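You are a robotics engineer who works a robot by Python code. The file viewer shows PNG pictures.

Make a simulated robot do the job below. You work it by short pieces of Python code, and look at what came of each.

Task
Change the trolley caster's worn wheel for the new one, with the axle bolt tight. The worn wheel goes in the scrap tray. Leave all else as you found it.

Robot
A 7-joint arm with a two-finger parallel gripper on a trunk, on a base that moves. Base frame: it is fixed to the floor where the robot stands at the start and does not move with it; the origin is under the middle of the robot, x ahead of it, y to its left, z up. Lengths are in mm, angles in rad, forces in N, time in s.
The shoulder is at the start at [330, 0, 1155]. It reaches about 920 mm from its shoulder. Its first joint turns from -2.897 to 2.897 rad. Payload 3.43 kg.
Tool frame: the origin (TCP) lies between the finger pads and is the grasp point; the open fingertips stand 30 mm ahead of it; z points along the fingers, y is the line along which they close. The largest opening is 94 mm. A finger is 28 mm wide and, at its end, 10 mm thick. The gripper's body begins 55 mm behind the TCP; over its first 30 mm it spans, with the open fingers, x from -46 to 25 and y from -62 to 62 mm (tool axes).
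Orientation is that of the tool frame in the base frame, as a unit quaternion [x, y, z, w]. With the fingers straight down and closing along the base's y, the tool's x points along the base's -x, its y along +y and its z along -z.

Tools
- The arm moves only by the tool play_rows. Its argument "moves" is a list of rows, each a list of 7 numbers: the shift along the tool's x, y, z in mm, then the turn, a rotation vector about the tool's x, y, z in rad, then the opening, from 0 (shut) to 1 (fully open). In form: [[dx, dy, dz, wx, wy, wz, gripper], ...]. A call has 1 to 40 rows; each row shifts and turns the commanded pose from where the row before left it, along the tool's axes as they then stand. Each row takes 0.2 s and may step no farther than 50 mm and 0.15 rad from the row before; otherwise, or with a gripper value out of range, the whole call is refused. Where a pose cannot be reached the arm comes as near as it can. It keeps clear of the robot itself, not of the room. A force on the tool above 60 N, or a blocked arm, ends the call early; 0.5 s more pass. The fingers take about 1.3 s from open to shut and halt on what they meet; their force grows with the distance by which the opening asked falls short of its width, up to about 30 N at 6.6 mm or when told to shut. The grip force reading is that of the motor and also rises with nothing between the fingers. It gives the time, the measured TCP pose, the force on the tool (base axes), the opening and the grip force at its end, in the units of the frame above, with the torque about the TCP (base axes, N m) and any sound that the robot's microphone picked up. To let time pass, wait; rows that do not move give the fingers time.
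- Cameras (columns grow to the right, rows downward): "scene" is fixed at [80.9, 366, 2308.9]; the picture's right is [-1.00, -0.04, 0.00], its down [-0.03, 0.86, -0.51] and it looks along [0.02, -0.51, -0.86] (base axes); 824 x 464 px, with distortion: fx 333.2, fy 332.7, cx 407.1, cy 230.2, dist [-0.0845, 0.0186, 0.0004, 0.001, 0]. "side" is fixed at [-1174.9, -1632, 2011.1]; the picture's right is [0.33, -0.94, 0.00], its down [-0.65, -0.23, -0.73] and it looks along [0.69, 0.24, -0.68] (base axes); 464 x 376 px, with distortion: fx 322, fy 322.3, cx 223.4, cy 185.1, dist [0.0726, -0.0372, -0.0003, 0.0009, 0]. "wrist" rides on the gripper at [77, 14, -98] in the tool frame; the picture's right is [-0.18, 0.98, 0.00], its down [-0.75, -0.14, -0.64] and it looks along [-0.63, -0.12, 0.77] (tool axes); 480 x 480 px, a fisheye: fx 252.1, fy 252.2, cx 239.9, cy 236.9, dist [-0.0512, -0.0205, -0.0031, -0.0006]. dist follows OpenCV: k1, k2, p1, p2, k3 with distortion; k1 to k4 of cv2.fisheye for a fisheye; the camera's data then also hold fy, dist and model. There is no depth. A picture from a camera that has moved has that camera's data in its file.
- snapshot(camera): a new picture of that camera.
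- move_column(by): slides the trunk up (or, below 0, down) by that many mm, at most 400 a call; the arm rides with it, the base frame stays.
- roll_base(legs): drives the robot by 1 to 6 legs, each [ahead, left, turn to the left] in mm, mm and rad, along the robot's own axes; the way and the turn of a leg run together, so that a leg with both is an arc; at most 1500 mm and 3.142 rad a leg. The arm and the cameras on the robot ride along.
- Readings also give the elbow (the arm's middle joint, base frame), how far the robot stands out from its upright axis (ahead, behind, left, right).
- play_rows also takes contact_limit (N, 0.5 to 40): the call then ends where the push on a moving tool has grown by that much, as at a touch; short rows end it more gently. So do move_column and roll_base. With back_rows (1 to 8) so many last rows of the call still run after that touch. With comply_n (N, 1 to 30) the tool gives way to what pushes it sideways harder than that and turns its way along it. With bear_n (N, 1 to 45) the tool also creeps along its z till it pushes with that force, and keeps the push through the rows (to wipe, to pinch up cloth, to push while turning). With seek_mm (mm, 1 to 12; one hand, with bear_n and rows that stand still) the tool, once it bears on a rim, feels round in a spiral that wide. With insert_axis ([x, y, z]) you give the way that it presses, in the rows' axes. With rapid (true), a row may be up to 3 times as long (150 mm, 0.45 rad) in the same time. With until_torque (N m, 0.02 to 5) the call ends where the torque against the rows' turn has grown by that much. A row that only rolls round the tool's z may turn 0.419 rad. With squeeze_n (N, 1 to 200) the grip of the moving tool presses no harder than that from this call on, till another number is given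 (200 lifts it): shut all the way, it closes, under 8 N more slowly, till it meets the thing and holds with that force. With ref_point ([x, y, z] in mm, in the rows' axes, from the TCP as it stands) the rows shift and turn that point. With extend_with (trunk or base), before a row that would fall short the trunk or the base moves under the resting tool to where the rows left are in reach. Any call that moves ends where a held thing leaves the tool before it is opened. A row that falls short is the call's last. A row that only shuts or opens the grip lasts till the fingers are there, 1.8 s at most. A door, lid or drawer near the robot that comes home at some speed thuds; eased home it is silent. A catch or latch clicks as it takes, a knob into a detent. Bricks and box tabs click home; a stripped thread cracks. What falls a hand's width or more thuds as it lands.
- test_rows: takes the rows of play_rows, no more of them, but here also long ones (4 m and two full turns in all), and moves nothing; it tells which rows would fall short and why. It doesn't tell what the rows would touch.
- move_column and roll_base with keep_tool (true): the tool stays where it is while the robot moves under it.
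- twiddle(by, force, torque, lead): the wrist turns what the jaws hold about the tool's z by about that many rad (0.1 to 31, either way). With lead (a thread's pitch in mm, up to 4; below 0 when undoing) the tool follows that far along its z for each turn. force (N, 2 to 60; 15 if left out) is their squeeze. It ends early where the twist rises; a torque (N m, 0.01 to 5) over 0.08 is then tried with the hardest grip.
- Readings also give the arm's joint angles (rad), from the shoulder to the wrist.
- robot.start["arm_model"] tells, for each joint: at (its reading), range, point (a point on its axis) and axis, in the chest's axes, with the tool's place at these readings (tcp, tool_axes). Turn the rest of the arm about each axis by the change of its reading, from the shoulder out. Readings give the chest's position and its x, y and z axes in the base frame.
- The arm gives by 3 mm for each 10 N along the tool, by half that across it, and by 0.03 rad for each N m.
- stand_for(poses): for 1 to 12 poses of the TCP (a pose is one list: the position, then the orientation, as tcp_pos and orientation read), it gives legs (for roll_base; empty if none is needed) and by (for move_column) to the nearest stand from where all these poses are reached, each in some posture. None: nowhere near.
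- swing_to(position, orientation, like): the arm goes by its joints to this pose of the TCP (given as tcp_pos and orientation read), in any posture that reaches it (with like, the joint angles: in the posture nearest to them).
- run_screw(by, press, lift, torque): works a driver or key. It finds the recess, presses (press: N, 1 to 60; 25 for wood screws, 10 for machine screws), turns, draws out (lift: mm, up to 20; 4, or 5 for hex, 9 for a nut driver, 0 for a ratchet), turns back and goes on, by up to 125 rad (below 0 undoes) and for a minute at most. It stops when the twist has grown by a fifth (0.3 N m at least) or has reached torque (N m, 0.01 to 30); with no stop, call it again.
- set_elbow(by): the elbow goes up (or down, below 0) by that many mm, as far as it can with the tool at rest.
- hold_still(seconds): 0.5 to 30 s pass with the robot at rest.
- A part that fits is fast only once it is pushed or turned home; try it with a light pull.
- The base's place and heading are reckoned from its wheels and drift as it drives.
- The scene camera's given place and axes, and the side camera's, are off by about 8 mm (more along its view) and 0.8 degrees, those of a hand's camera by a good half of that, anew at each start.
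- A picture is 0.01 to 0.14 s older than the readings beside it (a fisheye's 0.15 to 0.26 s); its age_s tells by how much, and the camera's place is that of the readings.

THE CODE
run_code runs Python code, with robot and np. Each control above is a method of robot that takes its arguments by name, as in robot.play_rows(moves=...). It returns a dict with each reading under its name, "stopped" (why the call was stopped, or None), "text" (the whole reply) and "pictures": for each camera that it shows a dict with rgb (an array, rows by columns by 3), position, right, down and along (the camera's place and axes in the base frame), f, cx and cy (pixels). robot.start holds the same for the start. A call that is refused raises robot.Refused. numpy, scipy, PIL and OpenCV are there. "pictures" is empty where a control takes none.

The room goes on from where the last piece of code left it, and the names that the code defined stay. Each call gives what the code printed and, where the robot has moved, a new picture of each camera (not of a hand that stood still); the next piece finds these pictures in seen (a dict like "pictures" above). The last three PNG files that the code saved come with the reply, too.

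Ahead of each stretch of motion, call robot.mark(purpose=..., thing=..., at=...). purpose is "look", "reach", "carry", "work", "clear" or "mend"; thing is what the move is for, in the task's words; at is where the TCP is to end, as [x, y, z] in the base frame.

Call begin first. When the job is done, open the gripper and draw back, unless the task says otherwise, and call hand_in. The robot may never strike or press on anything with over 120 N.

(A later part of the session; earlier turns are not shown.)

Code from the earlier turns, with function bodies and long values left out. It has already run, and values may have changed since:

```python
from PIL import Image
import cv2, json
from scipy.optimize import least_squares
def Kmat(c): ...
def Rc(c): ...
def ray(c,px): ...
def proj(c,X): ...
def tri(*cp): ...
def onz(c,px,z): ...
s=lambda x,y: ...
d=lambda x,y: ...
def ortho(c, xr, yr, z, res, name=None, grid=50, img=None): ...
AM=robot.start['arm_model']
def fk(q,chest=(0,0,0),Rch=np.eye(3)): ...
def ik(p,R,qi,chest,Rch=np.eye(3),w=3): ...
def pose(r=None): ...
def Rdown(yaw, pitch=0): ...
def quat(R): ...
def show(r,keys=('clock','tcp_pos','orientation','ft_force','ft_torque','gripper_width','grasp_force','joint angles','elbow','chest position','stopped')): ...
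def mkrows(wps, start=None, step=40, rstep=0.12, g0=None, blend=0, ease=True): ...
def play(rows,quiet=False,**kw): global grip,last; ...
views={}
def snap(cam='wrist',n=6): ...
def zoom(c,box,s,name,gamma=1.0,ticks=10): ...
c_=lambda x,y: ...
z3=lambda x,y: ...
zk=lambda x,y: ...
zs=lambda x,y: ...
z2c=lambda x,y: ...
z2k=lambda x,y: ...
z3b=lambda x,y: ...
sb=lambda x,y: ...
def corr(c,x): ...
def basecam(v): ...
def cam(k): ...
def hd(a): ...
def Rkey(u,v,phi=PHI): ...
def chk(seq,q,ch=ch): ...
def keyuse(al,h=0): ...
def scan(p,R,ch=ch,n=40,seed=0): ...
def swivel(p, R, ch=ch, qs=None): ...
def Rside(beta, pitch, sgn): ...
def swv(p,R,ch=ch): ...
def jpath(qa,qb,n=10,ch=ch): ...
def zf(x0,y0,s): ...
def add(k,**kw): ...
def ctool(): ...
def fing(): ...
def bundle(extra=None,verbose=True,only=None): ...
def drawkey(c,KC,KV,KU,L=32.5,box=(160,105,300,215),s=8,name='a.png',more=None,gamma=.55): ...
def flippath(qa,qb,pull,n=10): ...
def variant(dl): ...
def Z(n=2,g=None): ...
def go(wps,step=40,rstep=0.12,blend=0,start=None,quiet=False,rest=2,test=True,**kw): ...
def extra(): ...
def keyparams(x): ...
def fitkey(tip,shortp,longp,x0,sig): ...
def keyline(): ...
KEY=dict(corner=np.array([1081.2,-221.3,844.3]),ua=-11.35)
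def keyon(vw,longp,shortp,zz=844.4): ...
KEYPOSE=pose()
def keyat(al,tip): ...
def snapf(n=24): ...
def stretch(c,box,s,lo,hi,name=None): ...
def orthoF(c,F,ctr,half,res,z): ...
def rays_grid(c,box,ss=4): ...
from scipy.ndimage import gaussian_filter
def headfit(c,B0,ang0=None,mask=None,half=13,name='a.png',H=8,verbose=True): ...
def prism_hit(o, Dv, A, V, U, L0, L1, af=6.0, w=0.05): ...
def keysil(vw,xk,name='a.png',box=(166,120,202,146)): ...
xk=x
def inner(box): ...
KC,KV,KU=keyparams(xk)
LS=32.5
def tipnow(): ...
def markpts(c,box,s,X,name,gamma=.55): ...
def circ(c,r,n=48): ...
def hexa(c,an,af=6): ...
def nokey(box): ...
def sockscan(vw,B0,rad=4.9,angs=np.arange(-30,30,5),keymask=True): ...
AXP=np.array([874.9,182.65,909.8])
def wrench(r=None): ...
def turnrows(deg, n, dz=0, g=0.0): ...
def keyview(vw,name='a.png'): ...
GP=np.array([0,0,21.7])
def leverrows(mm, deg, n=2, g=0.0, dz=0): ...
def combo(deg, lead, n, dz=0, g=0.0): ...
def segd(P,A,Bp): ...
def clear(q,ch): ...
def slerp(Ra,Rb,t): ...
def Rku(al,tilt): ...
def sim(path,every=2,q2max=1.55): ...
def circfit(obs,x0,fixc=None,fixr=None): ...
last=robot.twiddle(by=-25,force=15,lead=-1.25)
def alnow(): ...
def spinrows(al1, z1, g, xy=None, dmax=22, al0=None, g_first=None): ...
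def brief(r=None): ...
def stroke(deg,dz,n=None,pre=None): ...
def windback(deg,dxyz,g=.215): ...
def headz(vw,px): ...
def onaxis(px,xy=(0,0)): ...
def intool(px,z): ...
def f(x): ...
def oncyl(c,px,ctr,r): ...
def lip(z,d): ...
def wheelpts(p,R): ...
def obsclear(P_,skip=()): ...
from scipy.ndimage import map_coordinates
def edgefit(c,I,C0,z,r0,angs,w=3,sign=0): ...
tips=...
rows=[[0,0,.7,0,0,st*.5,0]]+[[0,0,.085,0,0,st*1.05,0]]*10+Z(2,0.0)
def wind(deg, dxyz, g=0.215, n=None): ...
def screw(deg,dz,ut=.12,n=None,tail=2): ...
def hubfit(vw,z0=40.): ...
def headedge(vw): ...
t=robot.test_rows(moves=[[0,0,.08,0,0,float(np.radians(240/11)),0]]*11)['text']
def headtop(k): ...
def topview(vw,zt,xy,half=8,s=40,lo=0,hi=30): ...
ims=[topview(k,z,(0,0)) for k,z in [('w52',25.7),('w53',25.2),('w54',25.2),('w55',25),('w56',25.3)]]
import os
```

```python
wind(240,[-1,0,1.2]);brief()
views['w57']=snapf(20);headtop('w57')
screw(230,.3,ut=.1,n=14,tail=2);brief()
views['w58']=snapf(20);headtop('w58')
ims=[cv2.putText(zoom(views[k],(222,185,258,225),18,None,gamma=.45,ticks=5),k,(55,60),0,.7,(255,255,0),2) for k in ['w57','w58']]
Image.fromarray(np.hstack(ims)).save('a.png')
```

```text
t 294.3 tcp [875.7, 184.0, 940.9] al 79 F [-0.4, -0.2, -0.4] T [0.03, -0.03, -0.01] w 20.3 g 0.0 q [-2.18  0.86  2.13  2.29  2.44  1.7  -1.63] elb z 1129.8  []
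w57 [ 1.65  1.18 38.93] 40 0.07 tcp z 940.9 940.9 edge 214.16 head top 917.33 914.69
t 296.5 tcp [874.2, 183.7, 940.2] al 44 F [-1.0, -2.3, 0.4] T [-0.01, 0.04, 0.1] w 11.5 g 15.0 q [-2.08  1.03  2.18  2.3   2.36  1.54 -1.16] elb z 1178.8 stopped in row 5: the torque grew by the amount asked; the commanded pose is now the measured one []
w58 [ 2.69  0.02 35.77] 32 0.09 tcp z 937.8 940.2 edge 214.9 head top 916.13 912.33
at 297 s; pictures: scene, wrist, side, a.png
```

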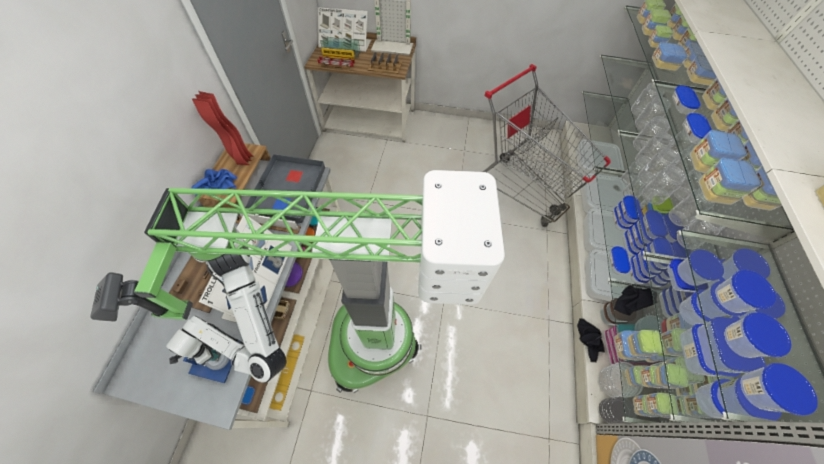

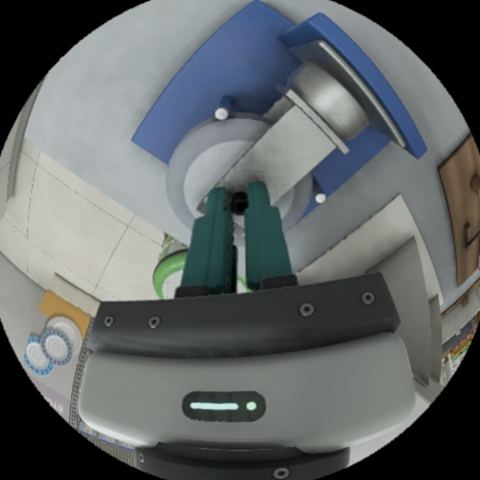

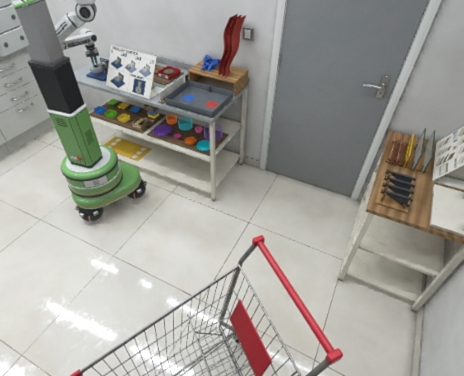

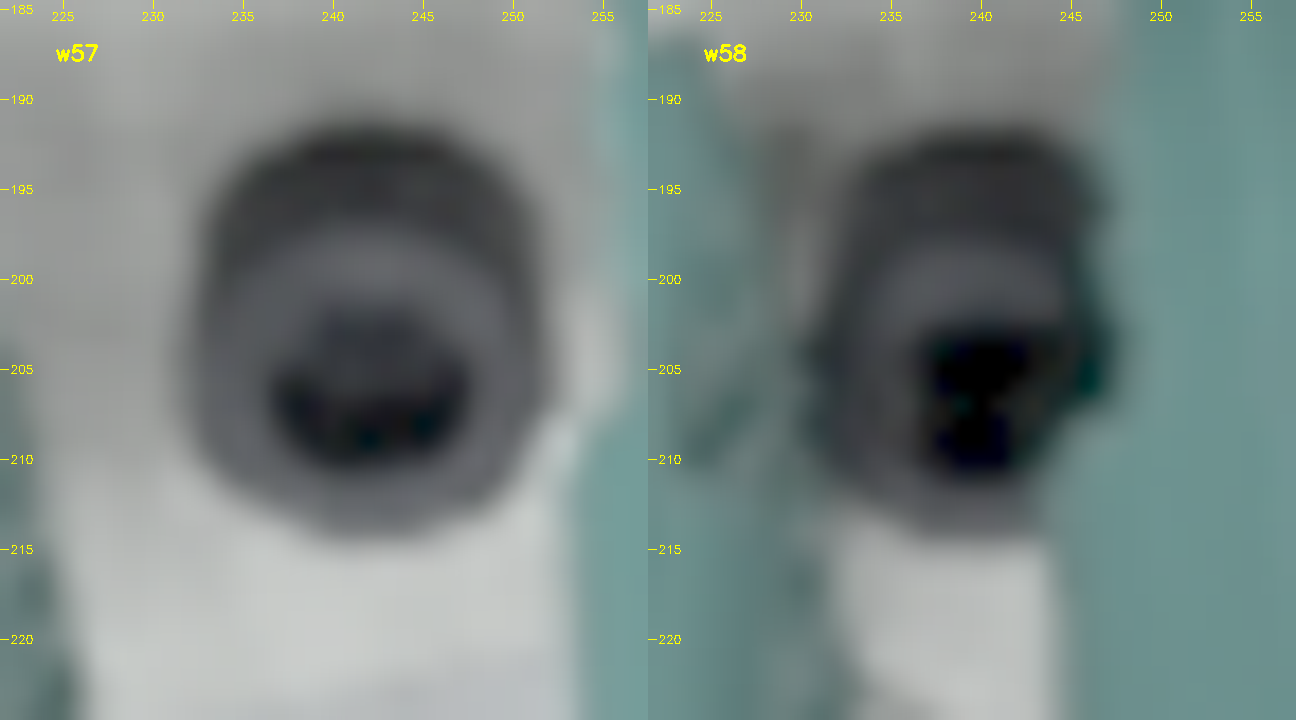

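```python
robot.mark(purpose='clear',thing='axle bolt',at=[874.5,184,962])
play([[0,0,-.5,0,0,0,.25],[0,0,0,0,0,0,.25],[0,0,-8,0,0,0,.25],[0,0,-12,0,0,0,.25]]+Z(3,.25),quiet=True);brief()
views['w59']=snapf(30);c=cam('w59');uv=proj(c,[874.4,183.7,915.4]);print(uv)
zoom(c,(int(uv[0])-16,int(uv[1])-18,int(uv[0])+16,int(uv[1])+14),26,'a.png',gamma=.5,ticks=5);
```

```text
t 298.5 tcp [874.7, 184.2, 959.7] al 44 F [0.03, -0.06, -0.01] T [0.01, -0.01, 0.0] w 23.2 g 0.0 q [-2.07  1.06  2.14  2.35  2.32  1.57 -1.18] elb z 1188.8  []
[239.847 189.905]
at 299 s; pictures: scene, wrist, side, a.png
```

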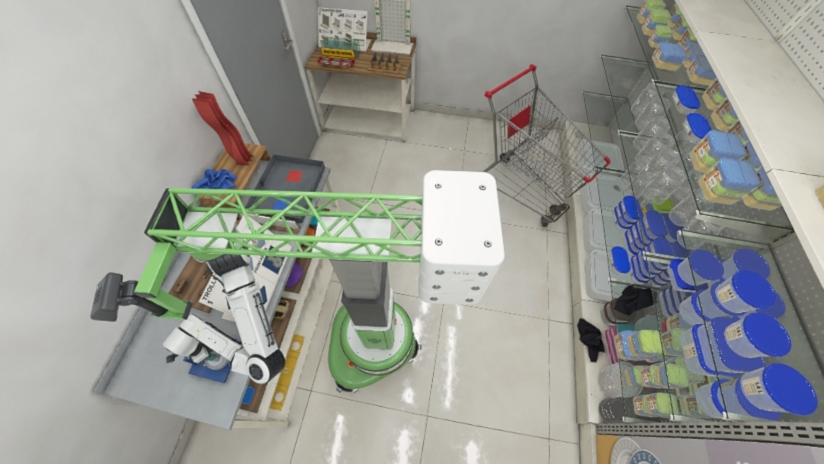

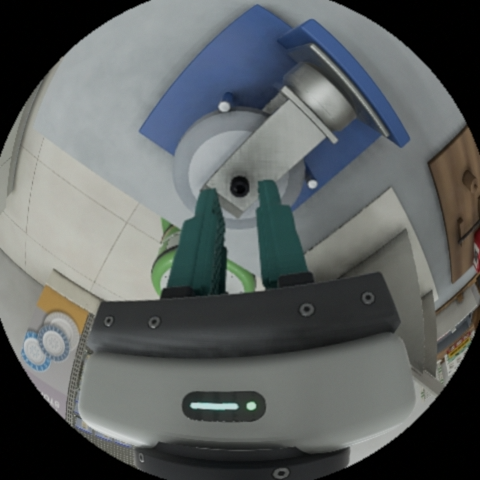

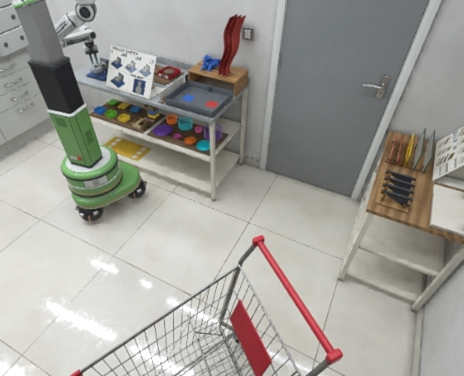

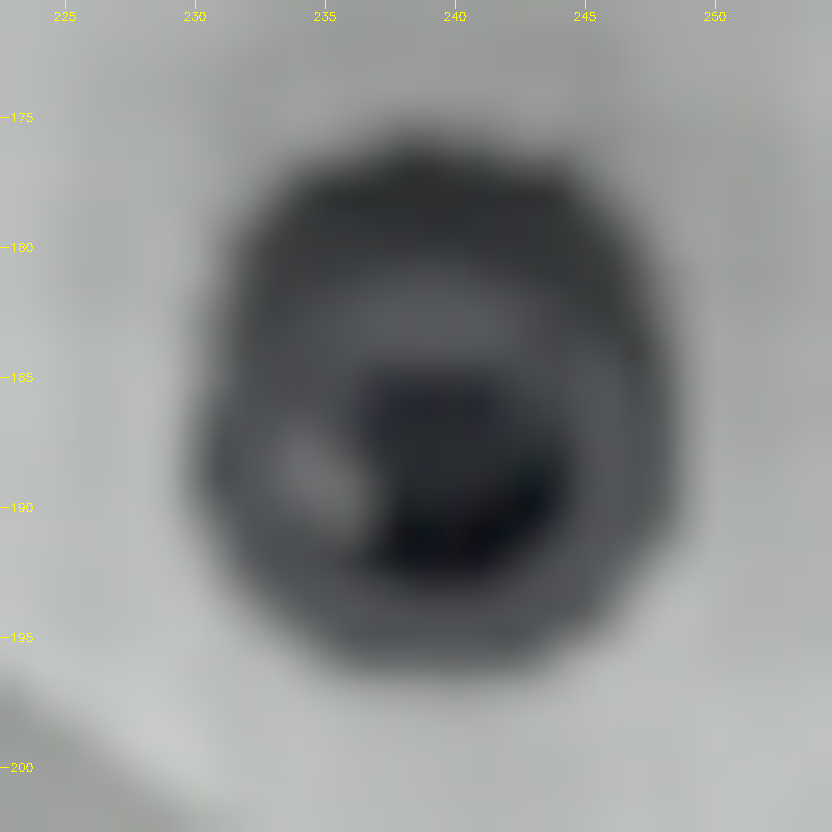

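```python
def sockscan2(vw,B0,rad=5.0,angs=np.arange(-30,30,4),keymask=False,save=None):
    c=cam(vw);uv=proj(c,B0);half=11;box=(int(uv[0])-half,int(uv[1])-half,int(uv[0])+half,int(uv[1])+half);ss=5
    Dv=rays_grid(c,box,ss);o=c['position'];I=c['F'][box[1]:box[3],box[0]:box[2]].mean(2)
    D1=rays_grid(c,box,1);M=np.linalg.norm(o[:2]+D1[...,:2]*((B0[2]-o[2])/D1[...,2])[...,None]-B0[:2],axis=-1)<rad
    if keymask:
        ct=ctool();M&=~(prism_hit(ct['position'],rays_grid(ct,box,1),KC,KV,KU,-5,LS+.3,6.6)>.1)
    sg=lambda t,w=.06:1/(1+np.exp(np.clip(-t/w,-40,40)))
    def f(x,an,full=False):
        cx,cy,af,bl=x
        Pt=o[:2]+Dv[...,:2]*((B0[2]-o[2])/Dv[...,2])[...,None]-[cx,cy];dxy=Dv[...,:2]/(-Dv[...,2:3])
        N=np.array([hd(an+30+60*i)[:2] for i in range(6)]);dist=Pt@N.T;inhex=sg(af/2-dist.max(-1));X=Pt[...,0]/6;Y=Pt[...,1]/6
        sp=dxy@N.T;de=np.where(sp>1e-6,(af/2-dist)/np.maximum(sp,1e-6),99).clip(-2,30);dep=de.min(-1).clip(0,8)
        W=np.exp(-(de-de.min(-1,keepdims=True))/.15);W/=W.sum(-1,keepdims=True);fl=sg(dep-4.5,.15)
        L=[1-inhex,(1-inhex)*X,(1-inhex)*Y,inhex*fl,inhex*(1-fl)*dep/4]+[inhex*(1-fl)*W[...,i] for i in range(6)]
        A=np.stack([gaussian_filter(l,bl*ss).reshape(I.shape[0],ss,I.shape[1],ss).mean((1,3)) for l in L],-1);Am=A[M]
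        co=np.linalg.solve(Am.T@Am+2e-3*np.eye(len(L)),Am.T@I[M])
        if full: return A@co
        return np.r_[Am@co-I[M],(bl-.7)/.03,(af-6.3)/.1]
    out=[]
    for an in angs:
        r=least_squares(f,[B0[0],B0[1],6.3,.7],args=(an,),x_scale=[.1,.1,.1,.05],max_nfev=15);out.append((r.cost,an,r.x))
    print(vw,' '.join(f'{a}:{c_:.0f}' for c_,a,x in out));b=min(out,key=lambda t:t[0]);print('  best',b[1],b[2])
    if save:
        m=f(b[2],b[1],True);Image.fromarray(np.hstack([cv2.resize(np.clip(t*M*5,0,255).astype(np.uint8),None,fx=24,fy=24,interpolation=cv2.INTER_CUBIC) for t in (I,m)])).convert('RGB').save(save)
    return b
B59=onz(cam('w59'),(239.2,188.6),915.4);B57=onz(cam('w57'),(242,205.9),915.4);print(B59,B57)
sockscan('w59',B59,keymask=False);sockscan('w57',B57,keymask=False)
sockscan2('w59',B59,save='s1.png');sockscan2('w57',B57,save='s2.png');
```

```text
[874.993 184.602 915.4  ] [875.904 183.511 915.4  ]
w59 -30:2423 -25:2404 -20:2398 -15:2408 -10:2430 -5:2458 0:2491 5:2507 10:2508 15:2496 20:2474 25:2448
  best -20 [875.204 183.575   5.794   0.725]
w57 -30:431 -25:395 -20:366 -15:354 -10:363 -5:391 0:429 5:466 10:490 15:498 20:489 25:465
  best -15 [875.871 183.301   6.667   0.802]
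w59 -30:1703 -26:1129 -22:1134 -18:691 -14:584 -10:500 -6:453 -2:454 2:511 6:624 10:782 14:968 18:1163 22:1354 26:1542
  best -6 [874.934 184.395   6.265   0.863]
w57 -30:468 -26:436 -22:409 -18:392 -14:388 -10:396 -6:416 -2:442 2:469 6:490 10:517 14:532 18:531 22:520 26:497
  best -14 [875.86  183.273   6.597   0.787]
at 299 s; pictures: s1.png, s2.png
```

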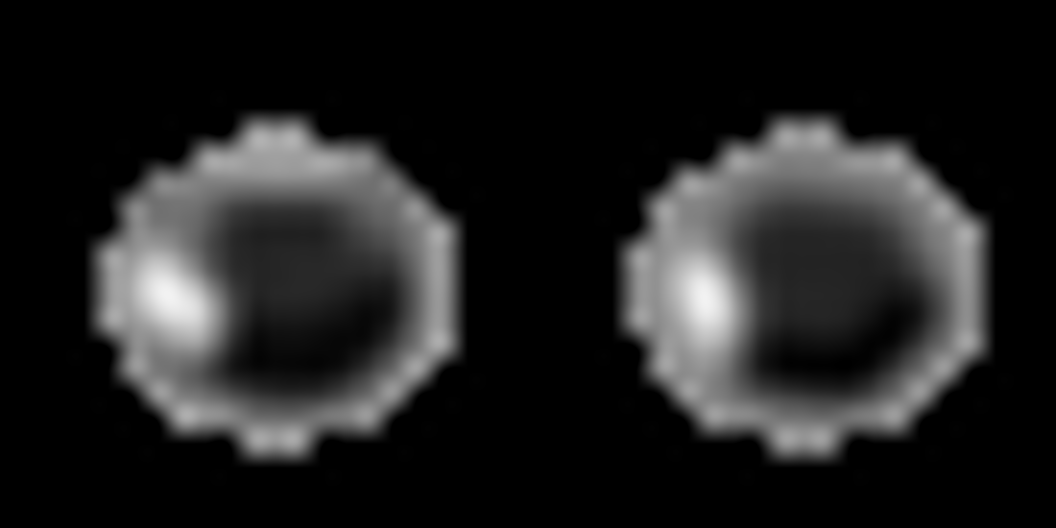

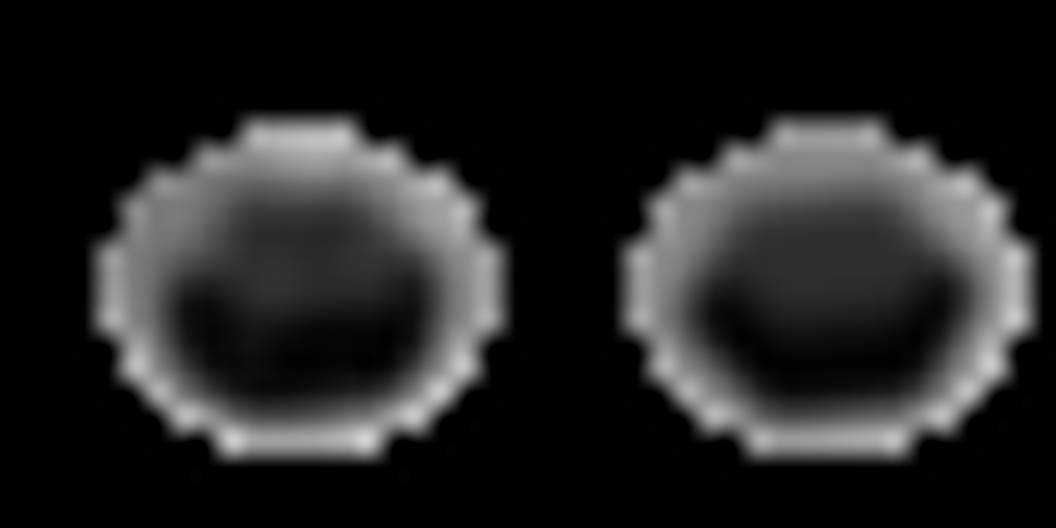

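```python
def topw(vw,B,ans,half=7.5,n=560,lo=0,hi=55):
    c=cam(vw);g=np.linspace(-half,half,n);X,Y=np.meshgrid(g,-g);P=np.stack([X+B[0],Y+B[1],np.full_like(X,B[2])],-1).reshape(-1,3)
    uv=proj(c,P);I=c['F'].mean(2);v=map_coordinates(I,uv[:,::-1].T,order=3).reshape(X.shape);v=np.clip((v-lo)/(hi-lo),0,1)**.7
    im=np.repeat((v*255).astype(np.uint8)[...,None],3,2).copy()
    for an,col in ans:
        h=hexa([0,0,0],an,6.3)[:,:2]*[1,-1]*n/2/half+n/2;cv2.polylines(im,[h.astype(np.int32)],False,col,1,cv2.LINE_AA)
    cv2.circle(im,(n//2,n//2),int(6.5*n/2/half),(0,255,0),1)
    return im
A=np.hstack([topw('w57',[875.87,183.3,915.4],[]),topw('w57',[875.87,183.3,915.4],[(-14,(255,0,0))]),np.zeros((560,560,3),np.uint8)])
Bq=np.hstack([topw('w59',[874.95,184.45,915.4],[]),topw('w59',[874.95,184.45,915.4],[(-18,(255,0,0))]),topw('w59',[874.95,184.45,915.4],[(-4,(255,255,0))])])
Image.fromarray(np.vstack([A,Bq])).save('s3.png')
```

```text
at 299 s; pictures: s3.png
```

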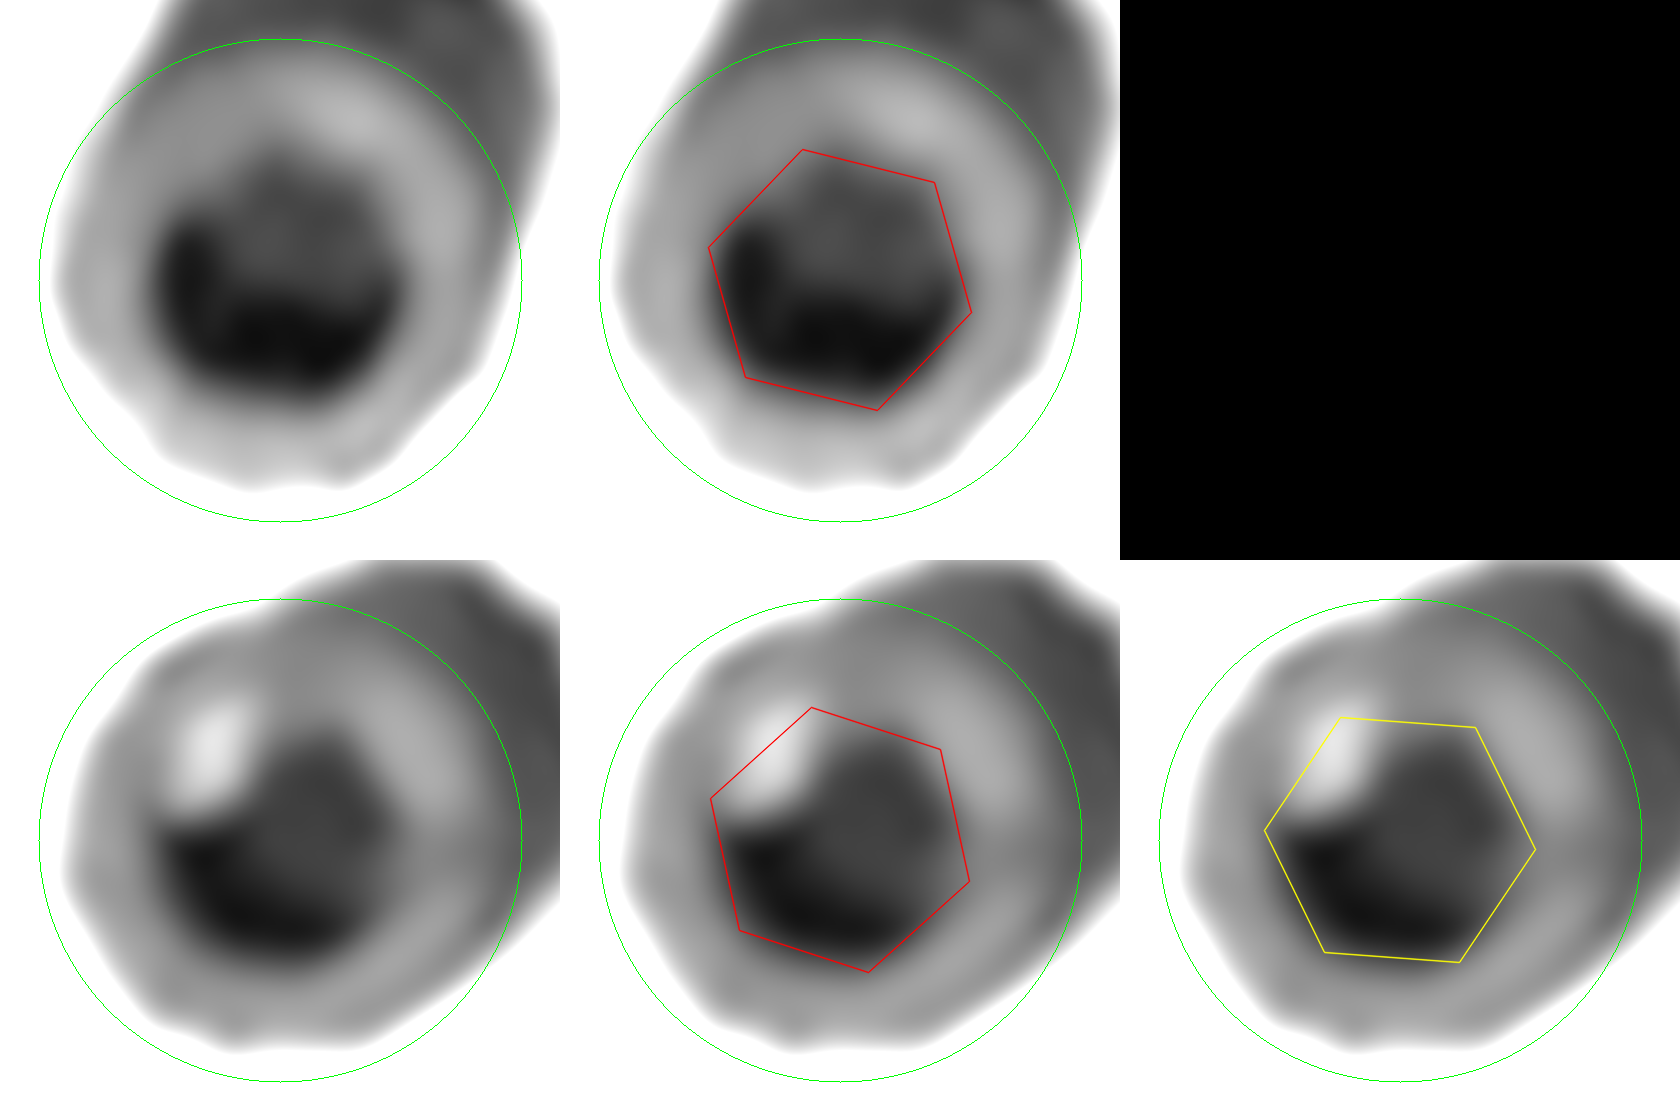

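```python
print(KEY,KEYPOSE,KC,KV,KU,LS,xk,GP,AXP)
c=cam('w25');kc=np.array([1081.5,-220.7,844.4]);u=hd(-12.5);v=hd(77.5)
markpts(c,(150,90,300,260),6,[(np.array([kc-u*95,kc,kc+v*32.5]),(255,0,0))],'a.png',gamma=.6);
```

```text
{'corner': array([1081.2, -221.3,  844.3]), 'ua': -11.35} (array([1031.4, -220.5,  863.2]), array([[ 0.974, -0.197,  0.11 ],
       [-0.225, -0.844,  0.487],
       [-0.003, -0.499, -0.866]])) [49.3    0.2   21.771] [ 0.    -0.866  0.5  ] [1. 0. 0.] 32.5 [49.3   21.771  0.524  0.     0.2  ] [ 0.   0.  21.7] [874.9  182.65 909.8 ]
at 299 s; pictures: a.png
```

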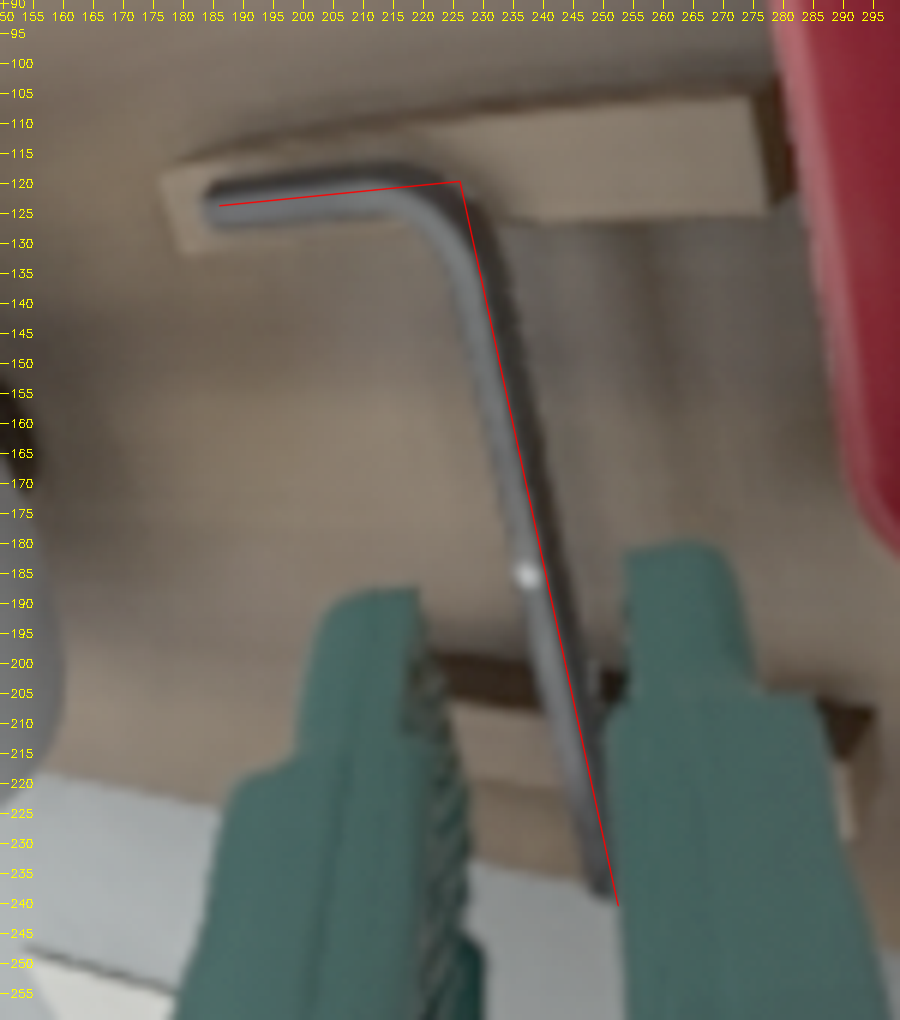

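```python
Rk=Rku(-12.5,30);pk=kc-48*u-20.5*Rk[:,2];print(pk)
robot.mark(purpose='reach',thing='hex key',at=[float(x) for x in pk.round(1)])
wps=[(np.array([915,183,992.]),Rku(34,0),.14),(np.array([1050,150,998.]),Rku(14,0),.14),(np.array([1075,-110,968.]),Rku(-6,16),.14),(pk-Rk[:,2]*62,Rk,.14),(pk-Rk[:,2]*22,Rk,.14)]
rows=mkrows(wps,step=42,blend=1.1,g0=.14);sim(mkrows.path,2)
tips=np.array([a+b[:,2]*30 for a,b in mkrows.path]);print(obsclear(tips[1:],skip=('newwheel','bolt')))
t=robot.test_rows(moves=rows)['text'];print(len(rows),t)
```

```text
[1032.419 -220.318  862.154]
Traceback (most recent call last):
  File "code129", line 4, in <module>
    rows=mkrows(wps,step=42,blend=1.1,g0=.14);sim(mkrows.path,2)
                                              ~~~^^^^^^^^^^^^^^^
  File "code60", line 9, in sim
    r=least_squares(f,np.clip(qi,RG[:,0]+1e-3,RG[:,1]-1e-3),bounds=(RG[:,0],RG[:,1]));q=r.x;e=np.linalg.norm(r.fun[:6]);pp=fk(q,ch)[2]
  File "code60", line 8, in f
    a_,b_,_=fk(x,ch);return np.r_[a_-p,300*Rot.from_matrix(b_@R.T).as_rotvec(),3*(x-qi),30*max(0,x[1]-q2max),.6*(x[1]-1.3)]
            ~~^^^^^^
  File "code5", line 8, in fk
    Ri=Rot.from_rotvec(AX[i]*(q[i]-q0[i])).as_matrix()
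                                   ~~^^^
IndexError: index 3 is out of bounds for axis 0 with size 3
at 299 s; pictures: none, as the robot has not moved
```

```python
q0=np.array(AM['at']);print(fk(np.array(last['joint angles']),np.array(last['chest position']))[0],last['tcp_pos'])
rows=mkrows(wps,step=42,blend=1.1,g0=.14);sim(mkrows.path,2)
tips=np.array([a_+b_[:,2]*30 for a_,b_ in mkrows.path]);print(obsclear(tips[1:],skip=('newwheel','bolt')))
t=robot.test_rows(moves=rows)['text'];print(len(rows),t)
```

```text
[876.403 181.537 959.735] [874.7, 184.2, 959.7]
0 [889. 184. 971.] [-2.02  1.07  2.1   2.34  2.28  1.59 -1.15] 0.0 elb [ 552.  245. 1195.] wr [ 889.  184. 1176.] [306, 136, 105, 112, 163, 137]
2 [958. 172. 994.] [-1.77  1.1   1.95  2.26  2.16  1.6  -1.05] 0.0 elb [ 629.  270. 1209.] wr [ 958.  172. 1199.] [286, 145, 106, 114, 167, 142]
4 [1032.  147.  996.] [-1.52  1.12  1.86  2.12  2.11  1.58 -0.95] 0.0 elb [ 713.  272. 1218.] wr [1032.  146. 1201.] [257, 150, 122, 130, 189, 159]
6 [1057.   81.  990.] [-1.34  1.11  1.89  2.13  2.17  1.62 -1.02] 0.0 elb [ 771.  255. 1213.] wr [1057.   65. 1194.] [224, 113, 100, 109, 174, 141]
8 [1064.   -1.  981.] [-1.12  1.08  1.93  2.14  2.25  1.7  -1.15] 0.0 elb [ 832.  219. 1202.] wr [1063.  -34. 1183.] [178, 77, 97, 107, 176, 139]
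10 [1071.  -82.  971.] [-0.86  1.05  1.93  2.08  2.27  1.78 -1.25] 0.0 elb [ 893.  162. 1194.] wr [1067. -132. 1169.] [121, 60, 114, 126, 194, 161]
12 [1058. -158.  950.] [-0.6   1.01  1.94  1.99  2.3   1.86 -1.36] 0.0 elb [ 934.   91. 1181.] wr [1047. -230. 1142.] [64, 44, 110, 123, 193, 167]
14 [1034. -225.  921.] [-0.34  0.96  1.94  1.84  2.31  1.92 -1.46] 0.0 elb [ 952.   12. 1165.] wr [1015. -319. 1102.] [30, 34, 92, 113, 186, 170]
16 [1030. -231.  881.] [-0.28  0.93  1.99  1.73  2.35  1.86 -1.46] 0.0 elb [ 948.   -8. 1156.] wr [1008. -331. 1059.] [21, 25, 89, 125, 200, 186]
{'upright': 28, 'fork': 38, 'card': 178}
17 every row is in reach
at 299 s; pictures: scene, wrist, side
```

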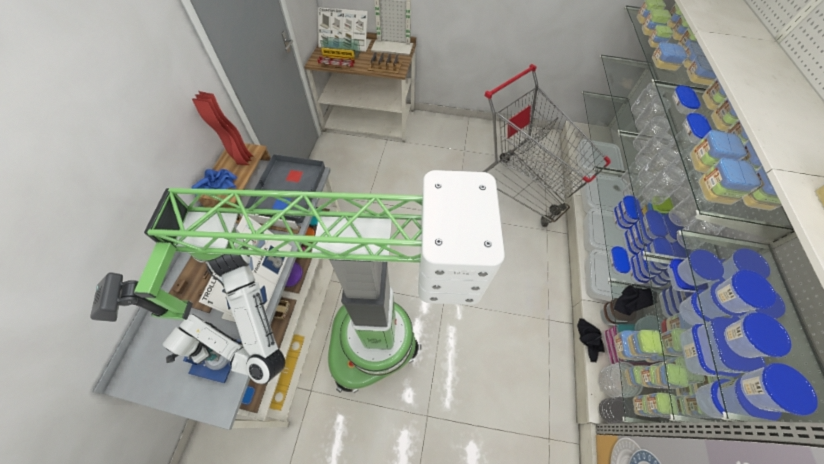

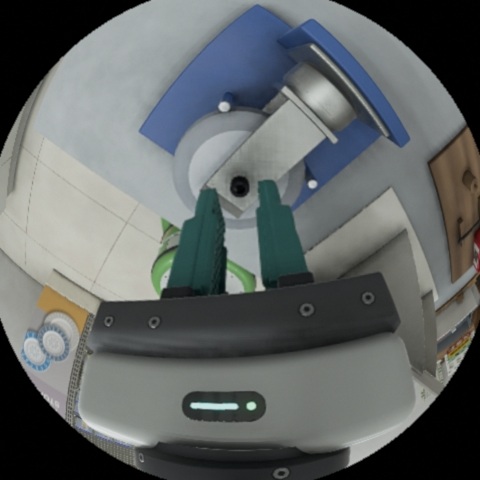

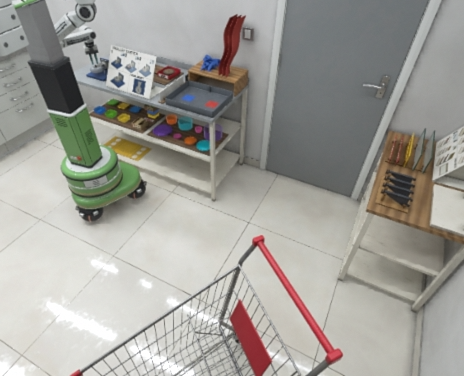

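```python
last=robot.set_elbow(by=150);brief()
rows=mkrows(wps,step=42,blend=1.1,g0=.14);sim(mkrows.path,2)
t=robot.test_rows(moves=rows)['text'];print(len(rows),t)
```

```text
t 300.1 tcp [874.7, 184.3, 959.5] al 44 F [0.9, 0.1, -0.5] T [0.01, 0.02, 0.01] w 23.2 g 0.0 q [-1.8   1.48  2.36  2.35  2.25  1.11 -1.51] elb z 1331.8  []
0 [889. 184. 971.] [-1.76  1.51  2.33  2.35  2.2   1.11 -1.46] 0.0 elb [ 616.  312. 1342.] wr [ 888.  184. 1176.] [320, 136, 105, 113, 163, 137]
2 [958. 173. 994.] [-1.58  1.55  2.21  2.27  2.04  1.11 -1.3 ] 0.0 elb [ 689.  315. 1359.] wr [ 958.  173. 1199.] [317, 145, 106, 114, 167, 142]
4 [1031.  148.  996.] [-1.37  1.53  2.14  2.13  1.94  1.13 -1.14] 0.0 elb [ 766.  301. 1356.] wr [1031.  146. 1201.] [299, 159, 122, 130, 189, 159]
6 [1057.   81.  990.] [-1.19  1.49  2.14  2.14  2.01  1.21 -1.23] 0.0 elb [ 827.  275. 1342.] wr [1057.   66. 1195.] [274, 135, 100, 110, 174, 141]
8 [1064.   -0.  981.] [-0.98  1.44  2.15  2.15  2.08  1.33 -1.37] 0.0 elb [ 891.  229. 1322.] wr [1063.  -33. 1183.] [238, 118, 97, 107, 176, 139]
10 [1071.  -81.  971.] [-0.73  1.39  2.14  2.1   2.08  1.44 -1.46] 0.0 elb [ 951.  162. 1304.] wr [1067. -132. 1169.] [196, 123, 114, 126, 194, 161]
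12 [1058. -158.  950.] [-0.48  1.32  2.14  2.01  2.08  1.55 -1.56] 0.0 elb [ 990.   80. 1280.] wr [1047. -230. 1142.] [156, 118, 110, 123, 193, 167]
14 [1034. -225.  921.] [-0.23  1.24  2.14  1.87  2.06  1.65 -1.65] 0.0 elb [1003.   -9. 1251.] wr [1015. -319. 1102.] [129, 97, 92, 113, 186, 170]
16 [1030. -231.  881.] [-0.16  1.18  2.19  1.75  2.09  1.62 -1.63] 0.0 elb [ 996.  -33. 1230.] wr [1008. -331. 1059.] [110, 80, 89, 125, 200, 186]
17 every row is in reach
at 300 s; pictures: scene, wrist, side
```

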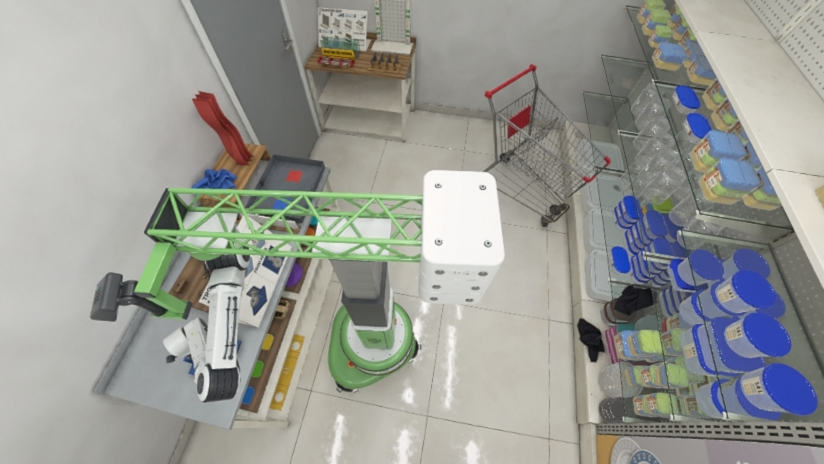

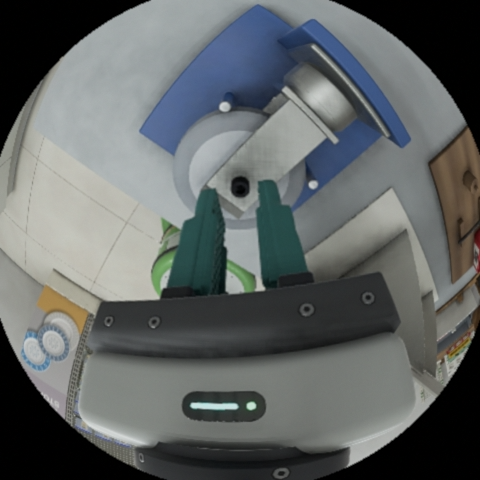

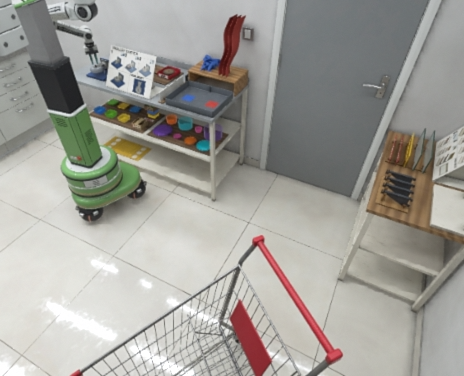

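```python
views['w60']=snapf(30)
play(rows+Z(3,.14),quiet=True);brief()
views['w61']=snapf(16);c=cam('w61')
markpts(c,(150,90,300,260),6,[(np.array([kc-u*95,kc,kc+v*32.5]),(255,0,0))],'a.png',gamma=.6)
sockscan2('w60',onz(cam('w60'),(240.3,189),915.4),save='s1.png');
```

```text
t 304.2 tcp [1028.5, -231.2, 882.0] al -13 F [0.41, 0.43, -0.15] T [0.02, 0.0, -0.02] w 13.5 g 0.0 q [-0.17  1.15  2.16  1.76  2.12  1.66 -1.62] elb z 1220.6  []
w60 -30:561 -26:424 -22:405 -18:377 -14:369 -10:369 -6:383 -2:408 2:444 6:487 10:530 14:560 18:576 22:578 26:571
  best -14 [875.018 184.214   6.081   0.89 ]
at 304 s; pictures: scene, wrist, side, a.png, s1.png
```

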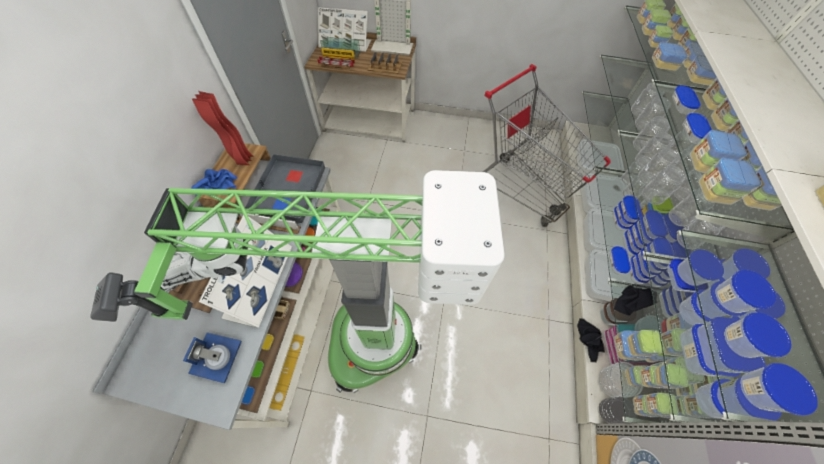

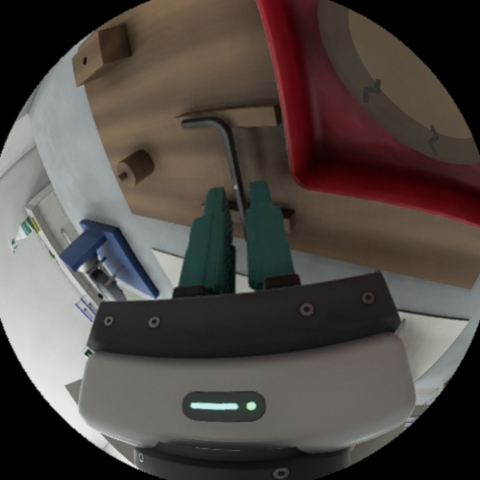

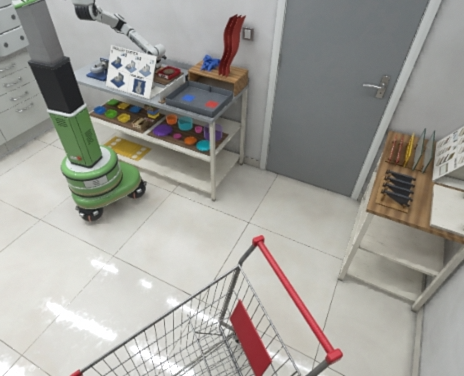

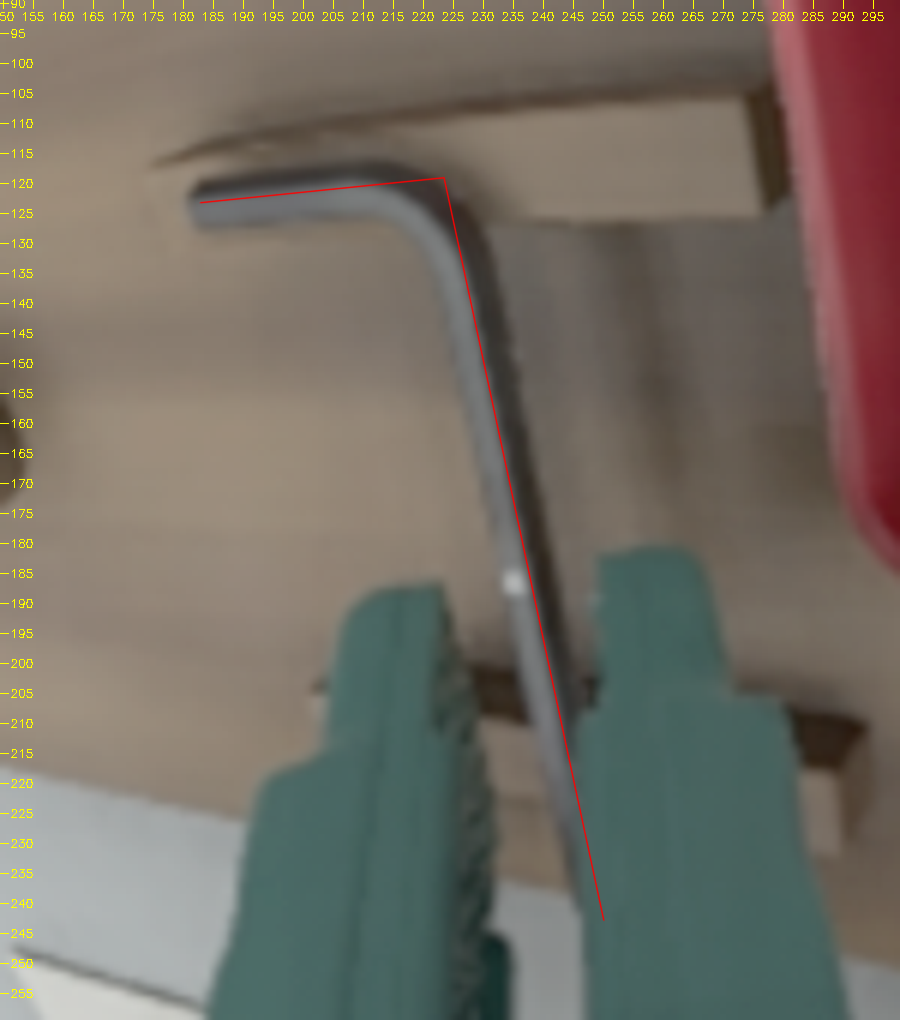

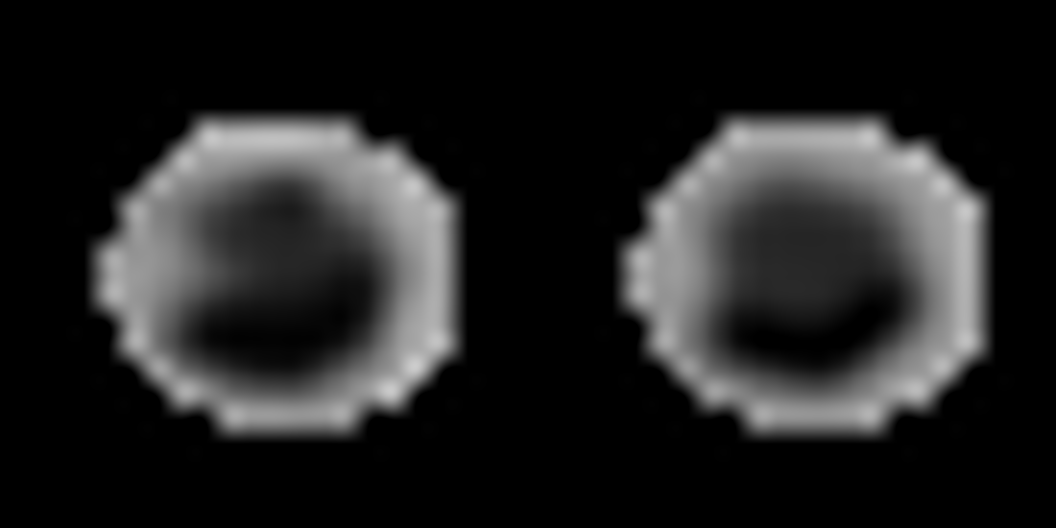

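```python
rows=mkrows([(pk+np.array([-.3,0,.3]),Rk,.14)],step=8)+Z(1,.14)
play(rows,quiet=True);brief()
p,R=pose();print('key in tool',R.T@(kc-48*u-p))
if abs((R.T@(kc-48*u-p))[1])<2.5 and np.linalg.norm(last['ft_force'])<4:
    play(Z(1,0.0)+Z(3,0.0),quiet=True,squeeze_n=20);brief()
views['w62']=snapf(16)
ims=[zoom(views[k],(150,100,275,225),7,None,gamma=.6,ticks=10) for k in ['w24','w62']]
Image.fromarray(np.hstack(ims)).save('a.png')
```

```text
t 305.3 tcp [1032.6, -220.7, 863.2] al -13 F [-0.3, 0.2, 1.3] T [0.0, 0.03, 0.0] w 13.4 g 0.1 q [-0.18  1.13  2.2   1.72  2.15  1.62 -1.6 ] elb z 1210.3  []
key in tool [-0.351  0.273 21.571]
t 306.9 tcp [1032.9, -220.6, 863.0] al -13 F [-0.08, 0.34, 1.21] T [0.02, 0.01, 0.01] w 5.9 g 17.8 q [-0.18  1.13  2.2   1.72  2.15  1.62 -1.6 ] elb z 1213.9  []
at 307 s; pictures: scene, wrist, side, a.png
```

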